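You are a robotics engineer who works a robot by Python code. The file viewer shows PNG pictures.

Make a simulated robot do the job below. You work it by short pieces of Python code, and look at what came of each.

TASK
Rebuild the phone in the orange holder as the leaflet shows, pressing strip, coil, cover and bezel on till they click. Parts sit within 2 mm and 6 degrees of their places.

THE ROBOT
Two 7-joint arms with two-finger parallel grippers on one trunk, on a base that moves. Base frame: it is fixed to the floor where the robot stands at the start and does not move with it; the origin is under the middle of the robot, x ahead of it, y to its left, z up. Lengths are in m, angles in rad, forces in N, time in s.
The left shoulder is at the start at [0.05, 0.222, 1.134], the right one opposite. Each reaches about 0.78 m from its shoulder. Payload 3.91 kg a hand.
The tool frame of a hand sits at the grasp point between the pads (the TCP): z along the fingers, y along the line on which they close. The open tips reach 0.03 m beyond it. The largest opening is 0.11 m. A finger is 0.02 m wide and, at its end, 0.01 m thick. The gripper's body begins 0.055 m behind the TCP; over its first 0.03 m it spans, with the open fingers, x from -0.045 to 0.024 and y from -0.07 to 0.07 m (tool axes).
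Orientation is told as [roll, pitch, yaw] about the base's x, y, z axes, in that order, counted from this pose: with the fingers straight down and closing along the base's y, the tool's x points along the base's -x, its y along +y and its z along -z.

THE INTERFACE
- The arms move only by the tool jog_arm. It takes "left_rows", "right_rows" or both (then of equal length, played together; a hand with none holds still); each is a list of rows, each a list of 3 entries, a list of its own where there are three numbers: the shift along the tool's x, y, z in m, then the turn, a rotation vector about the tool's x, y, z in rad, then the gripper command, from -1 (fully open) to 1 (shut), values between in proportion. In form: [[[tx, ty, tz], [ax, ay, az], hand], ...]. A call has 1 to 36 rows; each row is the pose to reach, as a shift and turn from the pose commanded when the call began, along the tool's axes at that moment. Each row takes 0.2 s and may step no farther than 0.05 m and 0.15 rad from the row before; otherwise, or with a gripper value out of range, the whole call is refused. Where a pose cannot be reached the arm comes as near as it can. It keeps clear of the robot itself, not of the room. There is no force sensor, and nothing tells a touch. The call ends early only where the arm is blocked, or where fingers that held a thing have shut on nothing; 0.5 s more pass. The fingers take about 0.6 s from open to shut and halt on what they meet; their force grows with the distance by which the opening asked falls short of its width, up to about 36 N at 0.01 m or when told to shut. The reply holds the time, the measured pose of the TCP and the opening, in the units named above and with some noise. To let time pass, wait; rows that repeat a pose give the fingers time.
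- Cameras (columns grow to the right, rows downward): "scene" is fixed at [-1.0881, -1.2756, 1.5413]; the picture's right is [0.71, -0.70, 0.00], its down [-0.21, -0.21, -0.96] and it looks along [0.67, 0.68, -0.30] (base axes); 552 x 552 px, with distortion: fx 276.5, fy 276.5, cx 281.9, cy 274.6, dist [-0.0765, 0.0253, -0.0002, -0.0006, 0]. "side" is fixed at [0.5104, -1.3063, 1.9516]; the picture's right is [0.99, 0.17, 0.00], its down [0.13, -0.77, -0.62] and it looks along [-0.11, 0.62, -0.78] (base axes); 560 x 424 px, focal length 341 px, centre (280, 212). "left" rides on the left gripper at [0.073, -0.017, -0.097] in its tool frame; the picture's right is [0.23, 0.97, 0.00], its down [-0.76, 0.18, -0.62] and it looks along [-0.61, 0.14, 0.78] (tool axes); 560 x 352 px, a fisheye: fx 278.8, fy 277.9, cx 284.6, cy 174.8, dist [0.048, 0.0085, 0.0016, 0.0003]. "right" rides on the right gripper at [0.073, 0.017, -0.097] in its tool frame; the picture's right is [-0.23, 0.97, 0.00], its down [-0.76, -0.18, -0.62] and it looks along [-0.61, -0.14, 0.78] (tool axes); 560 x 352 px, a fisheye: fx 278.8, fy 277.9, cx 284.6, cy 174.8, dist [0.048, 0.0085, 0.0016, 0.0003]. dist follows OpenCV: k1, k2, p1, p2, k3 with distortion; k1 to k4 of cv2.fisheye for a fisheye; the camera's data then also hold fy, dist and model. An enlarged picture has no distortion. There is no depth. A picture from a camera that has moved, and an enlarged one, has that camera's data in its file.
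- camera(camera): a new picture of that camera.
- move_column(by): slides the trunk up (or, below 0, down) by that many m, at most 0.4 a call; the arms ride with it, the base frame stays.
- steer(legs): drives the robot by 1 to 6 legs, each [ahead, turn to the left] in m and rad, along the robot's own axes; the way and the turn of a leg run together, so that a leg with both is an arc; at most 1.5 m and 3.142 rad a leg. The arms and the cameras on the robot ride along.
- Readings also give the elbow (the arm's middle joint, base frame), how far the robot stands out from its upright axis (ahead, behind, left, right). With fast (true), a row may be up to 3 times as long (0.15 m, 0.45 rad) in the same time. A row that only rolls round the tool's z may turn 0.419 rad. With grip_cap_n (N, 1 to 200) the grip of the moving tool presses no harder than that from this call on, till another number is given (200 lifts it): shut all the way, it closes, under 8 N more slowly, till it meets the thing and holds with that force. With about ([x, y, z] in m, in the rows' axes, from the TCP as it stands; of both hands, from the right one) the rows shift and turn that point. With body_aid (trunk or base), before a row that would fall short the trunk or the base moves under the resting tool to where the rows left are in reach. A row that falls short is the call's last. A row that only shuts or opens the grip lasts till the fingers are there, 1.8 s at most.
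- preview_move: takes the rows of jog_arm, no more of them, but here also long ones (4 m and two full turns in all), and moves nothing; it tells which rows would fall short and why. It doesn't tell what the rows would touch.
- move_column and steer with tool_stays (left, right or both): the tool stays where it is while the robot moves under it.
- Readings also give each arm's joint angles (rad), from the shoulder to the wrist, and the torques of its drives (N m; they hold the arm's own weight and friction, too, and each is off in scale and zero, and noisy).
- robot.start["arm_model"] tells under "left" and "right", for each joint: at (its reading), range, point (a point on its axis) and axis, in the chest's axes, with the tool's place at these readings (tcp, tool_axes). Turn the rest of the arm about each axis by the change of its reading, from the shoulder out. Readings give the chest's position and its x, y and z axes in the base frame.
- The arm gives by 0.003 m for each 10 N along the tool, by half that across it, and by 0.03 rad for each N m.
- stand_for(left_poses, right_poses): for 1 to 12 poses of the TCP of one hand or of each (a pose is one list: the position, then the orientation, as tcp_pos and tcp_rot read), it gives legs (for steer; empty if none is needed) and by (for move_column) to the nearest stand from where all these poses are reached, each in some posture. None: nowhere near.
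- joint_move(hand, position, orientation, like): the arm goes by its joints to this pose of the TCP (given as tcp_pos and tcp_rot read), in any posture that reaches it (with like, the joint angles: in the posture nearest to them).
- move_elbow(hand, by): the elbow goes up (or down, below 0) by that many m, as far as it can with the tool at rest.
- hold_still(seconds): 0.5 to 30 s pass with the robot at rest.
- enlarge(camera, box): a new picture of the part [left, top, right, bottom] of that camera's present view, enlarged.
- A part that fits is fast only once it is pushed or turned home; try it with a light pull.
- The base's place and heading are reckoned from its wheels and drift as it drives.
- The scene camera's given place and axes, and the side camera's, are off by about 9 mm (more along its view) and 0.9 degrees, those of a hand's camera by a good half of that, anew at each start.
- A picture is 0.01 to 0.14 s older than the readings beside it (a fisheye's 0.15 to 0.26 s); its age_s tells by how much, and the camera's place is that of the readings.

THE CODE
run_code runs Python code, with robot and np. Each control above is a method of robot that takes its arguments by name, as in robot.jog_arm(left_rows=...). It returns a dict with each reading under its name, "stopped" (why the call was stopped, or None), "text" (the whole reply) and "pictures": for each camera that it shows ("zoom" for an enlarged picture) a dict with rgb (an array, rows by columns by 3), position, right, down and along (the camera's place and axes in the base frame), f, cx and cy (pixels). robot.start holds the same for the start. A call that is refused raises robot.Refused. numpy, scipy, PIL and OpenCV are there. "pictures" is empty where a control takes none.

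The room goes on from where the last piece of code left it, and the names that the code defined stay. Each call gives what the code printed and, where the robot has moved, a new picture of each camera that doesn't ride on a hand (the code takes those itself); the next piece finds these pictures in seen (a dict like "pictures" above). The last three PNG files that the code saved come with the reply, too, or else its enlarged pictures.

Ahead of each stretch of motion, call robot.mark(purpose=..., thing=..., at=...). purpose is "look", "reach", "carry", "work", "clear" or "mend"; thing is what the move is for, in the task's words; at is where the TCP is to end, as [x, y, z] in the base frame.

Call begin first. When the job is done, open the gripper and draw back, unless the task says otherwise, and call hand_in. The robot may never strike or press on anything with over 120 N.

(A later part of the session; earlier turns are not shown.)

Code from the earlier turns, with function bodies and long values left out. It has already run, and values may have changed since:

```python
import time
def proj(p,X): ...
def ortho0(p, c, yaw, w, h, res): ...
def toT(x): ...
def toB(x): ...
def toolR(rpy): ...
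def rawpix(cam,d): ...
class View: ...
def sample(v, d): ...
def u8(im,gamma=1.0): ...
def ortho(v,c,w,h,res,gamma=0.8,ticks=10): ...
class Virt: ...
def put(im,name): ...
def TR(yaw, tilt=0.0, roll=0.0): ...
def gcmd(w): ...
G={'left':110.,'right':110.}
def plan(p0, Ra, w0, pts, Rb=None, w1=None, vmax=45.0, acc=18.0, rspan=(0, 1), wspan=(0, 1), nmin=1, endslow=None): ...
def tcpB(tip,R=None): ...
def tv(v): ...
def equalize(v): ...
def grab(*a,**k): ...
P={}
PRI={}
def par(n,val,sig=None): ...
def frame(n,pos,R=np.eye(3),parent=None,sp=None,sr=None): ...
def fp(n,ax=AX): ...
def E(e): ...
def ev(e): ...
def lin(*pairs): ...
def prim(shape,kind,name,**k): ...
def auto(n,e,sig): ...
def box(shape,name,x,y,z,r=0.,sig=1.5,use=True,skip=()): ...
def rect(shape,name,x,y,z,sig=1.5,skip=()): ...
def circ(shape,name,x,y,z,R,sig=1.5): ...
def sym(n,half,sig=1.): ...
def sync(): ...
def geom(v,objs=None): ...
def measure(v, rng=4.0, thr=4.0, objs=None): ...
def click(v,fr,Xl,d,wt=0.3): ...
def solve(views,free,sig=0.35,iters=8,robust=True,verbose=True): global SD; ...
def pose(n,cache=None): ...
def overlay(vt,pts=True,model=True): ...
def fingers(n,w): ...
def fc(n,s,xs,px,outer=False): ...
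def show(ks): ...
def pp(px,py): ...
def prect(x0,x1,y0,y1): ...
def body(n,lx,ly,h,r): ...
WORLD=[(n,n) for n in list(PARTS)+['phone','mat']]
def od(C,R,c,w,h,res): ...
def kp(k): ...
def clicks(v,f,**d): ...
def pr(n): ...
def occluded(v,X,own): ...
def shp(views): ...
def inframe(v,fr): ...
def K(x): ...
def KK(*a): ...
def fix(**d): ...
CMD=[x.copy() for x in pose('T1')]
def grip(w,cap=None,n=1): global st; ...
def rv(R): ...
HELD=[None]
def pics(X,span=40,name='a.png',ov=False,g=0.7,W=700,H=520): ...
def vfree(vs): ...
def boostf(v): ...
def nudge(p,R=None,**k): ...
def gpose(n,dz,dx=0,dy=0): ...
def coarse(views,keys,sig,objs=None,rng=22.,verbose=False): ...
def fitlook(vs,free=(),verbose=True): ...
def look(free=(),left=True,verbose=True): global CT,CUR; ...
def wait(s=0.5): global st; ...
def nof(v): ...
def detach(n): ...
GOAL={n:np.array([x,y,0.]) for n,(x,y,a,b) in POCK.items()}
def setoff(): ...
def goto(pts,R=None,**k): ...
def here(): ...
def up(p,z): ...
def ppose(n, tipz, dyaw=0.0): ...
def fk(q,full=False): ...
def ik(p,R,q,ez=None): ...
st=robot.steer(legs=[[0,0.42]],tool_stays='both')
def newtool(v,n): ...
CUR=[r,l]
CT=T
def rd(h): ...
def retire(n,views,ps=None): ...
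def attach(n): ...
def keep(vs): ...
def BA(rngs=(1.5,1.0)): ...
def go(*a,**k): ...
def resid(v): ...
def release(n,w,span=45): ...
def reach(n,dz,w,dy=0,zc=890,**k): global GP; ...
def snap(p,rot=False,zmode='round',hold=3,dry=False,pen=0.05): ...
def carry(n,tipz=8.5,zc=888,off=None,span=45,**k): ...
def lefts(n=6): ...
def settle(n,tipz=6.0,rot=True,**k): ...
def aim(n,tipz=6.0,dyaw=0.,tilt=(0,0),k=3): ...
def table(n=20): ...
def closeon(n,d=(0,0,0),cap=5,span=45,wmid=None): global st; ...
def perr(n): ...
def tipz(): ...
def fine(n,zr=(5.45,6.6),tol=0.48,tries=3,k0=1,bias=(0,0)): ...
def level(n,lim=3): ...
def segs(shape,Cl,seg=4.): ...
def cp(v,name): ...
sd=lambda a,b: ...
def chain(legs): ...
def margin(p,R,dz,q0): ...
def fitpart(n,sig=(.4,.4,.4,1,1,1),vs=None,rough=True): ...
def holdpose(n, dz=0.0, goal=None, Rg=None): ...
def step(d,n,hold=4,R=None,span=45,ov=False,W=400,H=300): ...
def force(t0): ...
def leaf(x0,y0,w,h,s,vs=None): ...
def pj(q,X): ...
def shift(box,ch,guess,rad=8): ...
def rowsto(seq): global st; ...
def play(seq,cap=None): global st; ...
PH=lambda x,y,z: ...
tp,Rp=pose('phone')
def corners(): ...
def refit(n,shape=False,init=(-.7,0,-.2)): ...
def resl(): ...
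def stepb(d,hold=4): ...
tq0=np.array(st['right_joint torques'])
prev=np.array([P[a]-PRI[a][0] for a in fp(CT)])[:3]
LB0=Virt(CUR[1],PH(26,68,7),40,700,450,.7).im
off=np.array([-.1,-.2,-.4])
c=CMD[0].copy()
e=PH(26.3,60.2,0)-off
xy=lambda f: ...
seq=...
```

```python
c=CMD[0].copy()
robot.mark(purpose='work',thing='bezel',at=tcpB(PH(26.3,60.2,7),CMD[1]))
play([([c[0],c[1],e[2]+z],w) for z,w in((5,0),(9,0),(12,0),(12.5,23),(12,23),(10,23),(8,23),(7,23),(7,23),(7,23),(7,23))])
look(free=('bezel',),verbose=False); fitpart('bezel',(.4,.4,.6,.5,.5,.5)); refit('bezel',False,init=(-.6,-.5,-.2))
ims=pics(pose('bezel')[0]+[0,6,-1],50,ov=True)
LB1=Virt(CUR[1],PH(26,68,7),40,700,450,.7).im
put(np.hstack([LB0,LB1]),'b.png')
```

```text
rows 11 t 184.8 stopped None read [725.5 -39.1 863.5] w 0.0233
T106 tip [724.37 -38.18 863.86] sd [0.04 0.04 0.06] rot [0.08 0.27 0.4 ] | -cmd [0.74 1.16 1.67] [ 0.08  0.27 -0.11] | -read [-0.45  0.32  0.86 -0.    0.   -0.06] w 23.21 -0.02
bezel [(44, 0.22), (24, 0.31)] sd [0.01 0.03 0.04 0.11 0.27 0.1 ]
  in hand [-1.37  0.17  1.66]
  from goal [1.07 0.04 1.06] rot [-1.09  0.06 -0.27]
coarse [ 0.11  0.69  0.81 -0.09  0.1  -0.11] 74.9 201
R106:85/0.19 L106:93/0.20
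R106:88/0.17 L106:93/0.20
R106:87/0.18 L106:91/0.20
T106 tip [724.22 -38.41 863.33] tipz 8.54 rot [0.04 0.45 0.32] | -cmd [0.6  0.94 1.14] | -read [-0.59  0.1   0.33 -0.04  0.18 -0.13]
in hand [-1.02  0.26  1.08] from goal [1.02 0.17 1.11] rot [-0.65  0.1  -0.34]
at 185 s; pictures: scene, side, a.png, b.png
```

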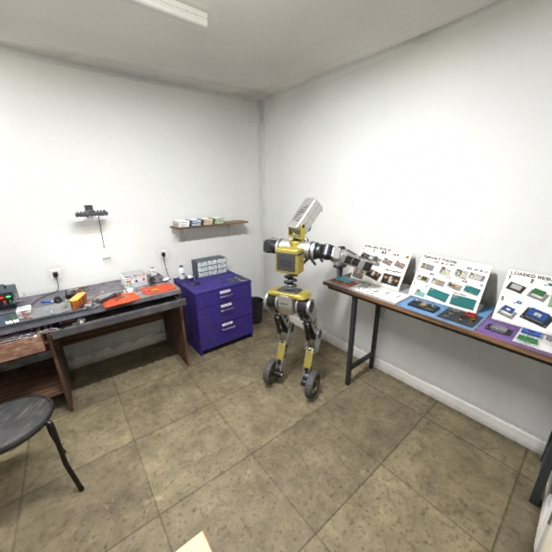

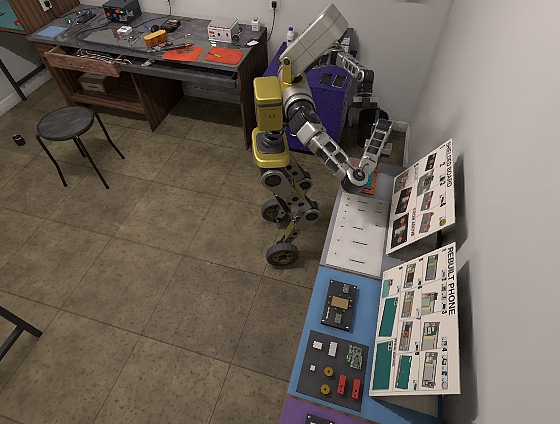

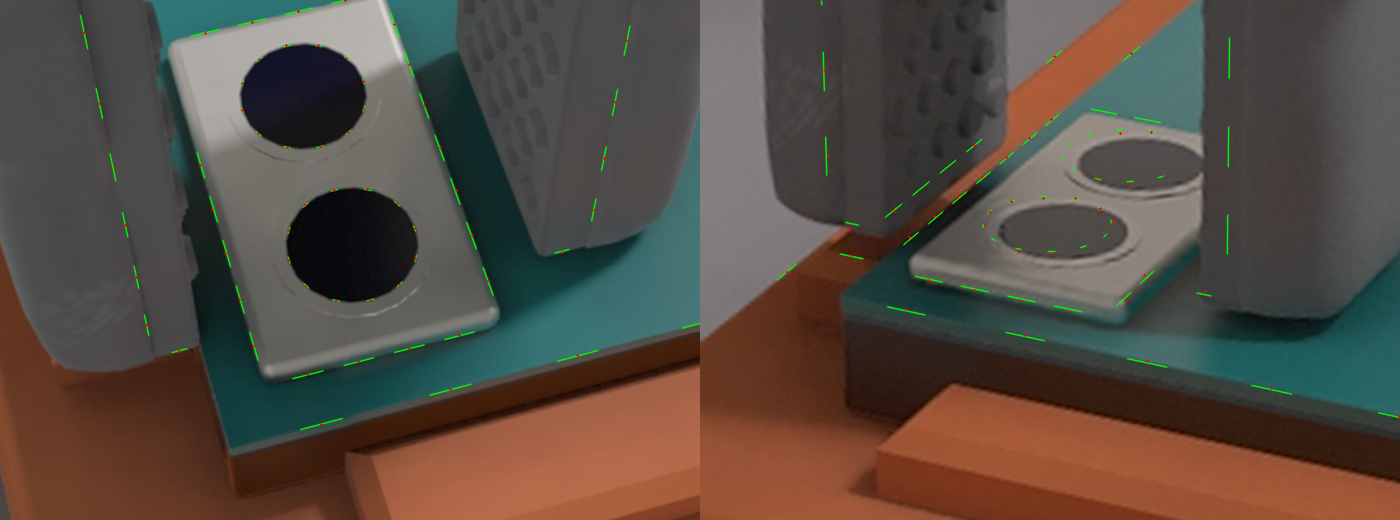

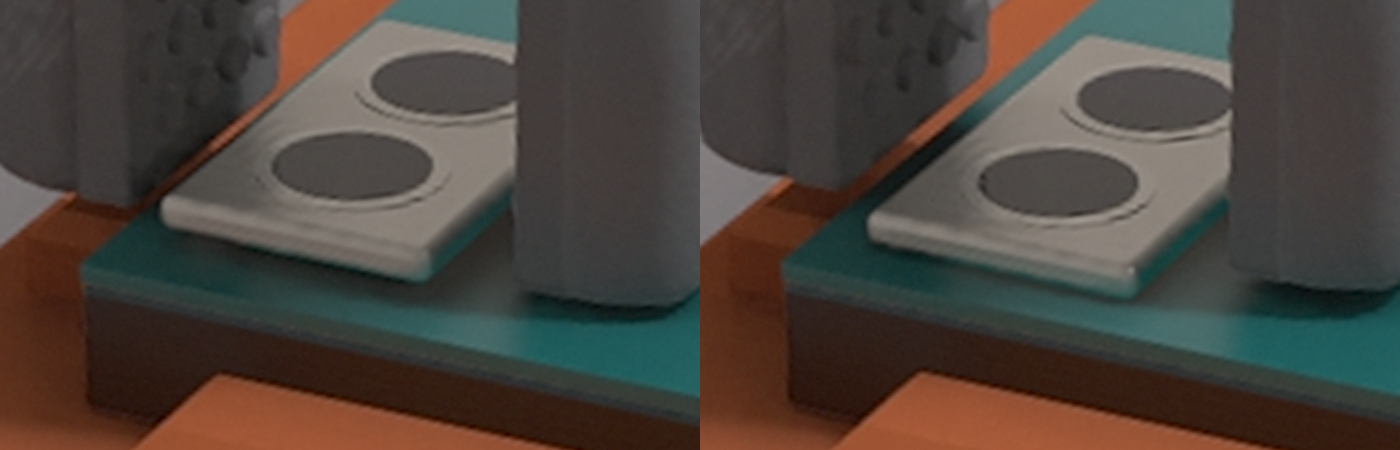

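```python
def homefit(init=(-.8,-.5,-.5)):
    frame('bezel',PH(*(GOAL['bezel']+[0,0,.35])),Rp,sp=.5,sr=.5)
    refit('bezel',False,init=init)
    pics(pose('bezel')[0]+[0,6,-1],50,ov=True)
homefit()
```

```text
coarse [-0.91  0.07 -0.47  0.03  0.05  0.03] 84.0 204
R106:87/0.14 L106:113/0.12
R106:84/0.12 L106:113/0.13
R106:82/0.11 L106:113/0.12
T106 tip [723.24 -38.87 862.35] tipz 7.56 rot [0.06 0.17 0.44] | -cmd [-0.38  0.47  0.16] | -read [-1.58 -0.37 -0.65 -0.02 -0.1  -0.02]
in hand [-0.82  0.31  0.75] from goal [ 0.08 -0.09  0.46] rot [-0.24 -0.12 -0.25]
at 185 s; pictures: a.png
```

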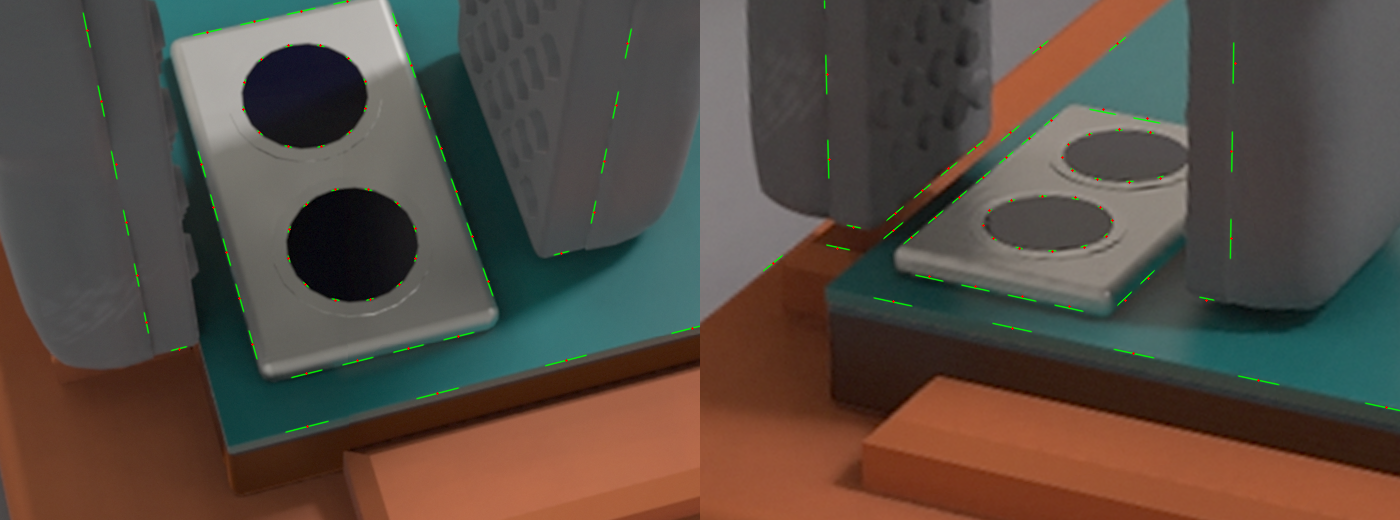

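```python
c=CMD[0].copy(); tq0=np.array(st['right_joint torques'])
play([(c+[0.2,0,-.7],19.5),(c+[0.2,0,-.7],0)],cap=2.5)
w0=st['right_grip_width']; print('force',force(tq0))
if w0>0.014:
    c=CMD[0].copy()
    play([(c+[0,0,z],0) for z in(.7,1.2,1.2,1.2)])
    print('force',force(tq0))
look(free=('bezel',),verbose=False); homefit()
put(np.hstack([LB1,Virt(CUR[1],PH(26,68,7),40,700,450,.7).im]),'b.png')
```

```text
rows 2 t 186.2 stopped None read [725.1 -40.3 861.9] w 0.0168
force [ 3.  -2.  -0.5]
rows 4 t 187.1 stopped None read [723.2 -40.2 862.7] w 0.0169
force [ 0.6 -0.2  2.2]
T107 tip [723.33 -39.43 861.42] sd [0.03 0.03 0.06] rot [-0.05  0.31  0.37] | -cmd [-0.5  -0.08 -1.27] [-0.05  0.31 -0.13] | -read [-0.18 -0.41 -1.1  -0.    0.01 -0.04] w 16.75 -0.01
coarse [ 0.63  0.1  -0.77  0.07  0.15  0.01] 62.4 181
R107:77/0.13 L107:77/0.23
R107:76/0.14 L107:76/0.25
R107:75/0.14 L107:90/0.23
T107 tip [723.38 -39.43 861.39] tipz 6.61 rot [-0.05  0.38  0.37] | -cmd [-0.45 -0.08 -1.29] | -read [-0.13 -0.41 -1.13 -0.01  0.08 -0.04]
in hand [-0.17  0.15 -0.33] from goal [0.06 0.01 0.58] rot [-0.16 -0.13 -0.27]
at 187 s; pictures: scene, side, a.png, b.png
```

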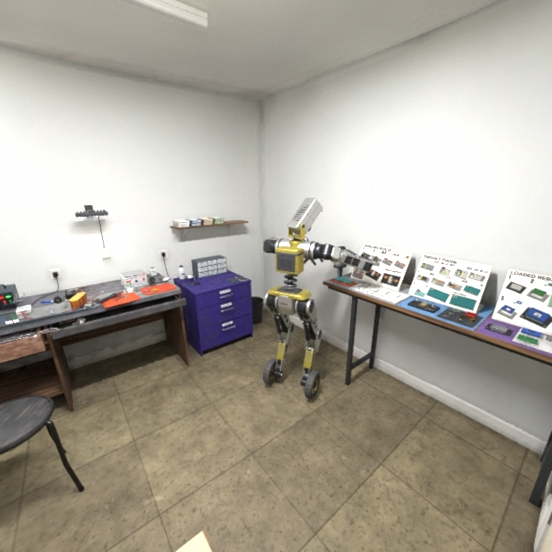

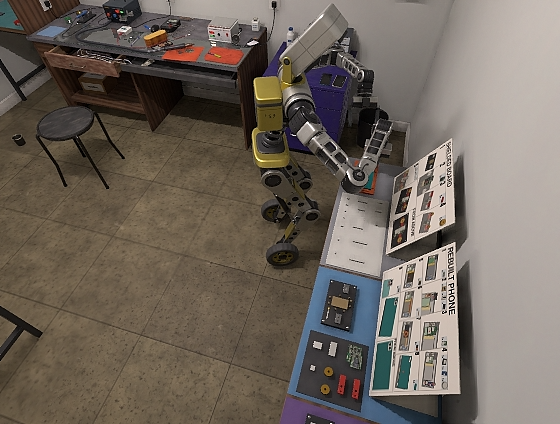

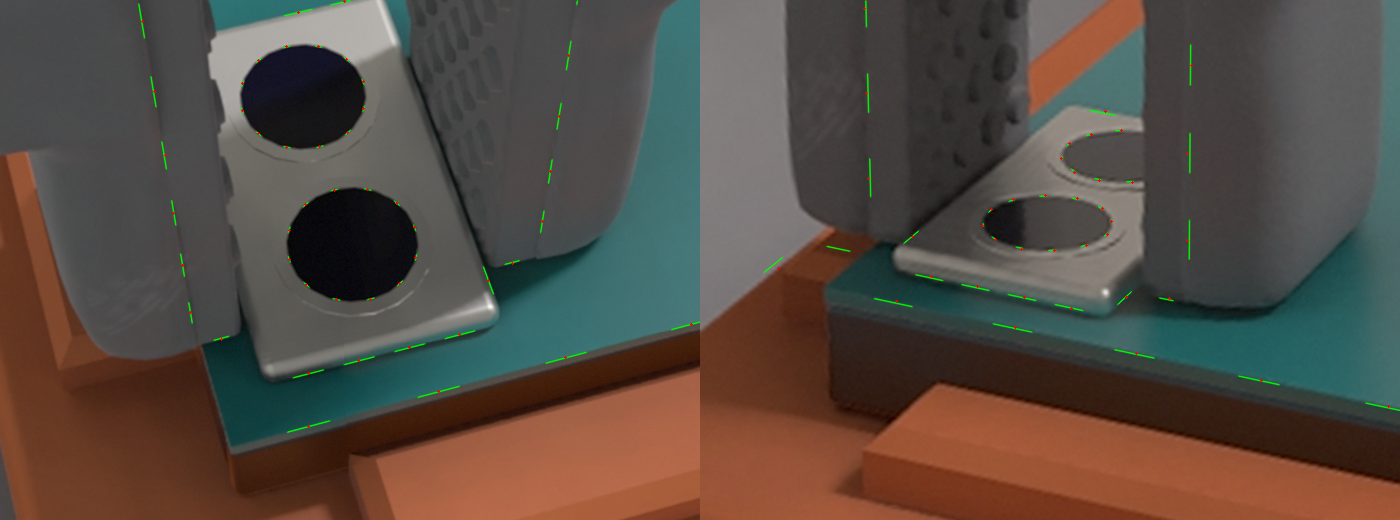

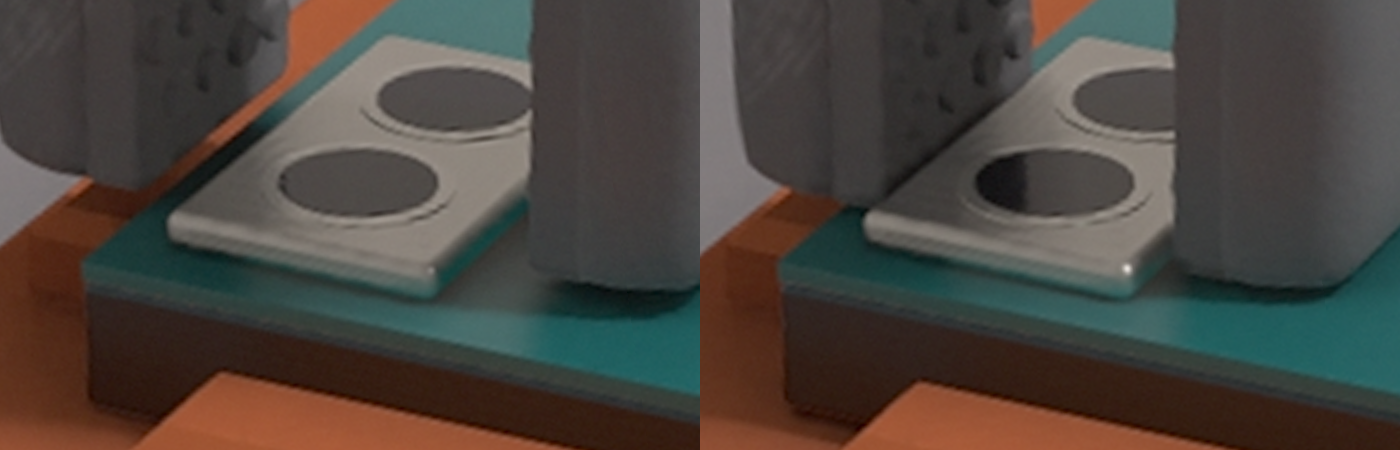

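```python
c=CMD[0].copy(); end=np.array([695.,-135.,965.])
rows=rowsto([(c+[0,0,-1.1],0),(c+[0,0,-1.1],25),(c+[0,0,-1.1],25)])
tail=plan(c+[0,0,-1.1],CMD[1],25,[up(c,915),end],CMD[1],110,wspan=(.15,1))
d0=np.array(rows[-1][0])
rows+=[[list(map(float,np.array(r[0])+d0)),r[1],r[2]] for r in tail]
pv=robot.preview_move(right_rows=rows); print(len(rows),pv['text'])
if 'every row is in reach' in pv['text']:
    robot.mark(purpose='clear',thing='bezel',at=tcpB(end,CMD[1]))
    st=robot.jog_arm(right_rows=rows); CMD[0]=end; G['right']=110
    print(st['text'])
    time.sleep(.7)
    l=grab('left','Lend',[170,50,350,200],step=60); l.fr='VLend'; frame(l.fr,*pose('VL106'),sp=.5,sr=.1); l.objs=list(WORLD); sync()
    put(Virt(l,PH(0,15,2),175,1400,800,.65).im,'a.png')
    CUR=[CUR[0],l]
    put(np.vstack([np.hstack([LB1,Virt(l,PH(26,68,7),40,698,450,.7).im]),corners()]),'b.png')
    put(robot.camera(camera='right')['pictures']['right']['rgb'],'c.png')
```

```text
11 every row is in reach
t: 189.9
left_tcp_pos: [0.6475, 0.0502, 0.9819]
left_tcp_rot: [0.0, -0.698, -1.427]
left_grip_width: 0.1098
left_joint angles: [1.395, 0.546, -1.386, 1.946, 1.709, -1.056, -0.382]
left_joint torques: [13.97, 0.22, 7.81, 2.13, 0.24, 0.8, 0.03]
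left_elbow: [0.4805, 0.4142, 1.09]
right_tcp_pos: [0.6731, -0.2196, 0.9939]
right_tcp_rot: [0.0, -0.001, -1.688]
right_grip_width: 0.1101
right_joint angles: [1.143, 1.347, -0.895, 2.272, -1.473, 1.826, -0.258]
right_joint torques: [9.54, 3.35, 3.83, -0.75, 0.06, 0.08, -0.04]
right_elbow: [0.5517, -0.4706, 1.1082]
right joints allow a turn about the tool's z of: [3.142, -2.618]
trunk travel left (down, up): [-0.374, 0.108]
robot x, y, heading: [0.2837, -0.0216, 0.291]
stands out: [0.444, 0.293, 0.421, 0.576]
chest position: [0.285, -0.0181, 1.1323]
chest axes: [[0.9589, 0.2838, 0.0001], [-0.2838, 0.9589, 0.0], [-0.0001, 0.0, 1.0]]
at 190 s; pictures: scene, side, a.png, b.png, c.png
```

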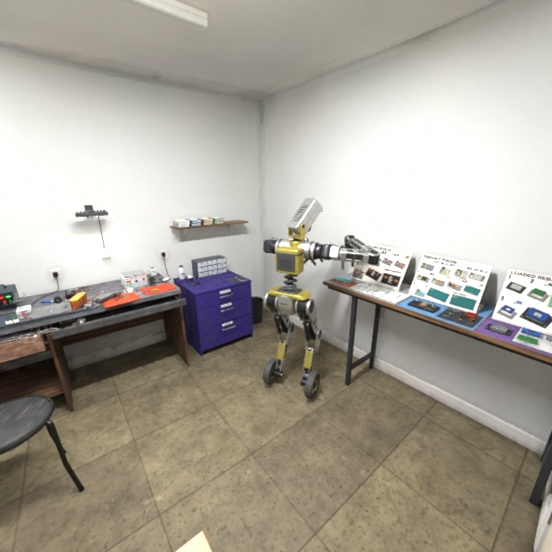

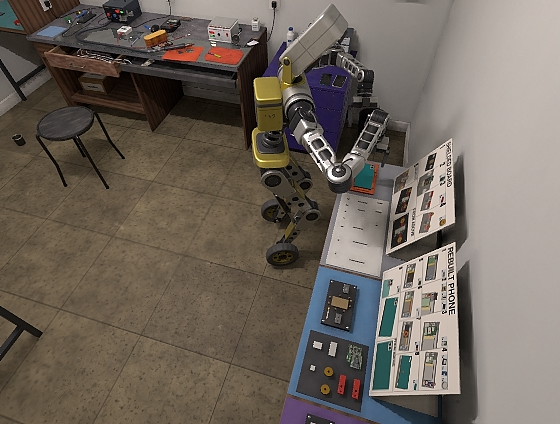

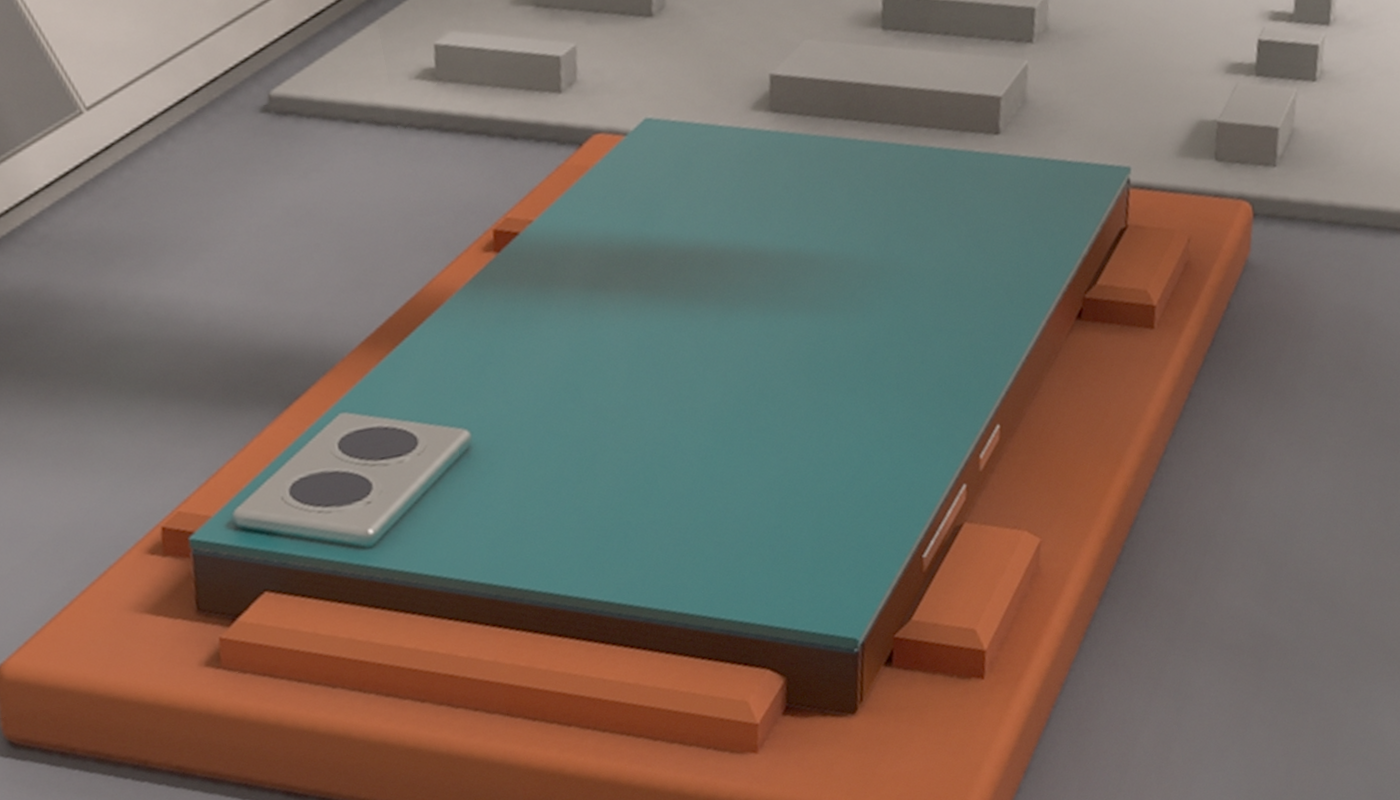

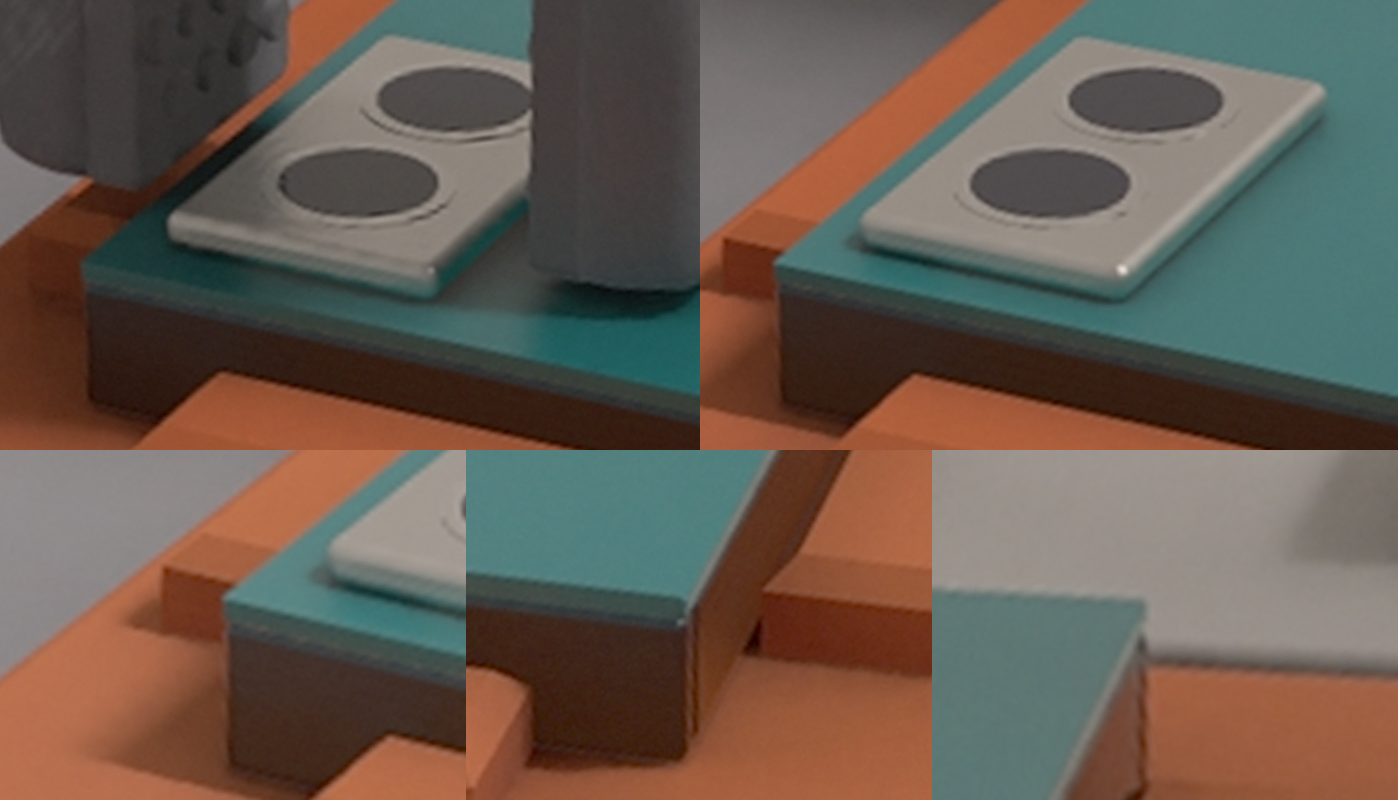

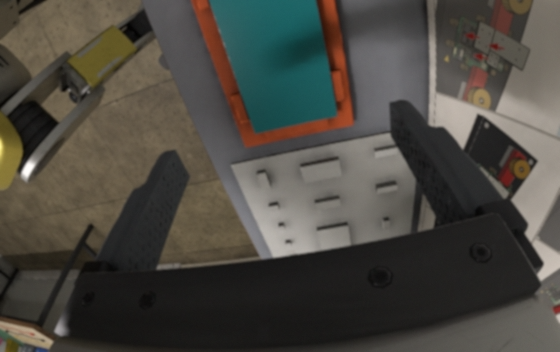

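Request:
hand_in()

```text
Handed in.
```

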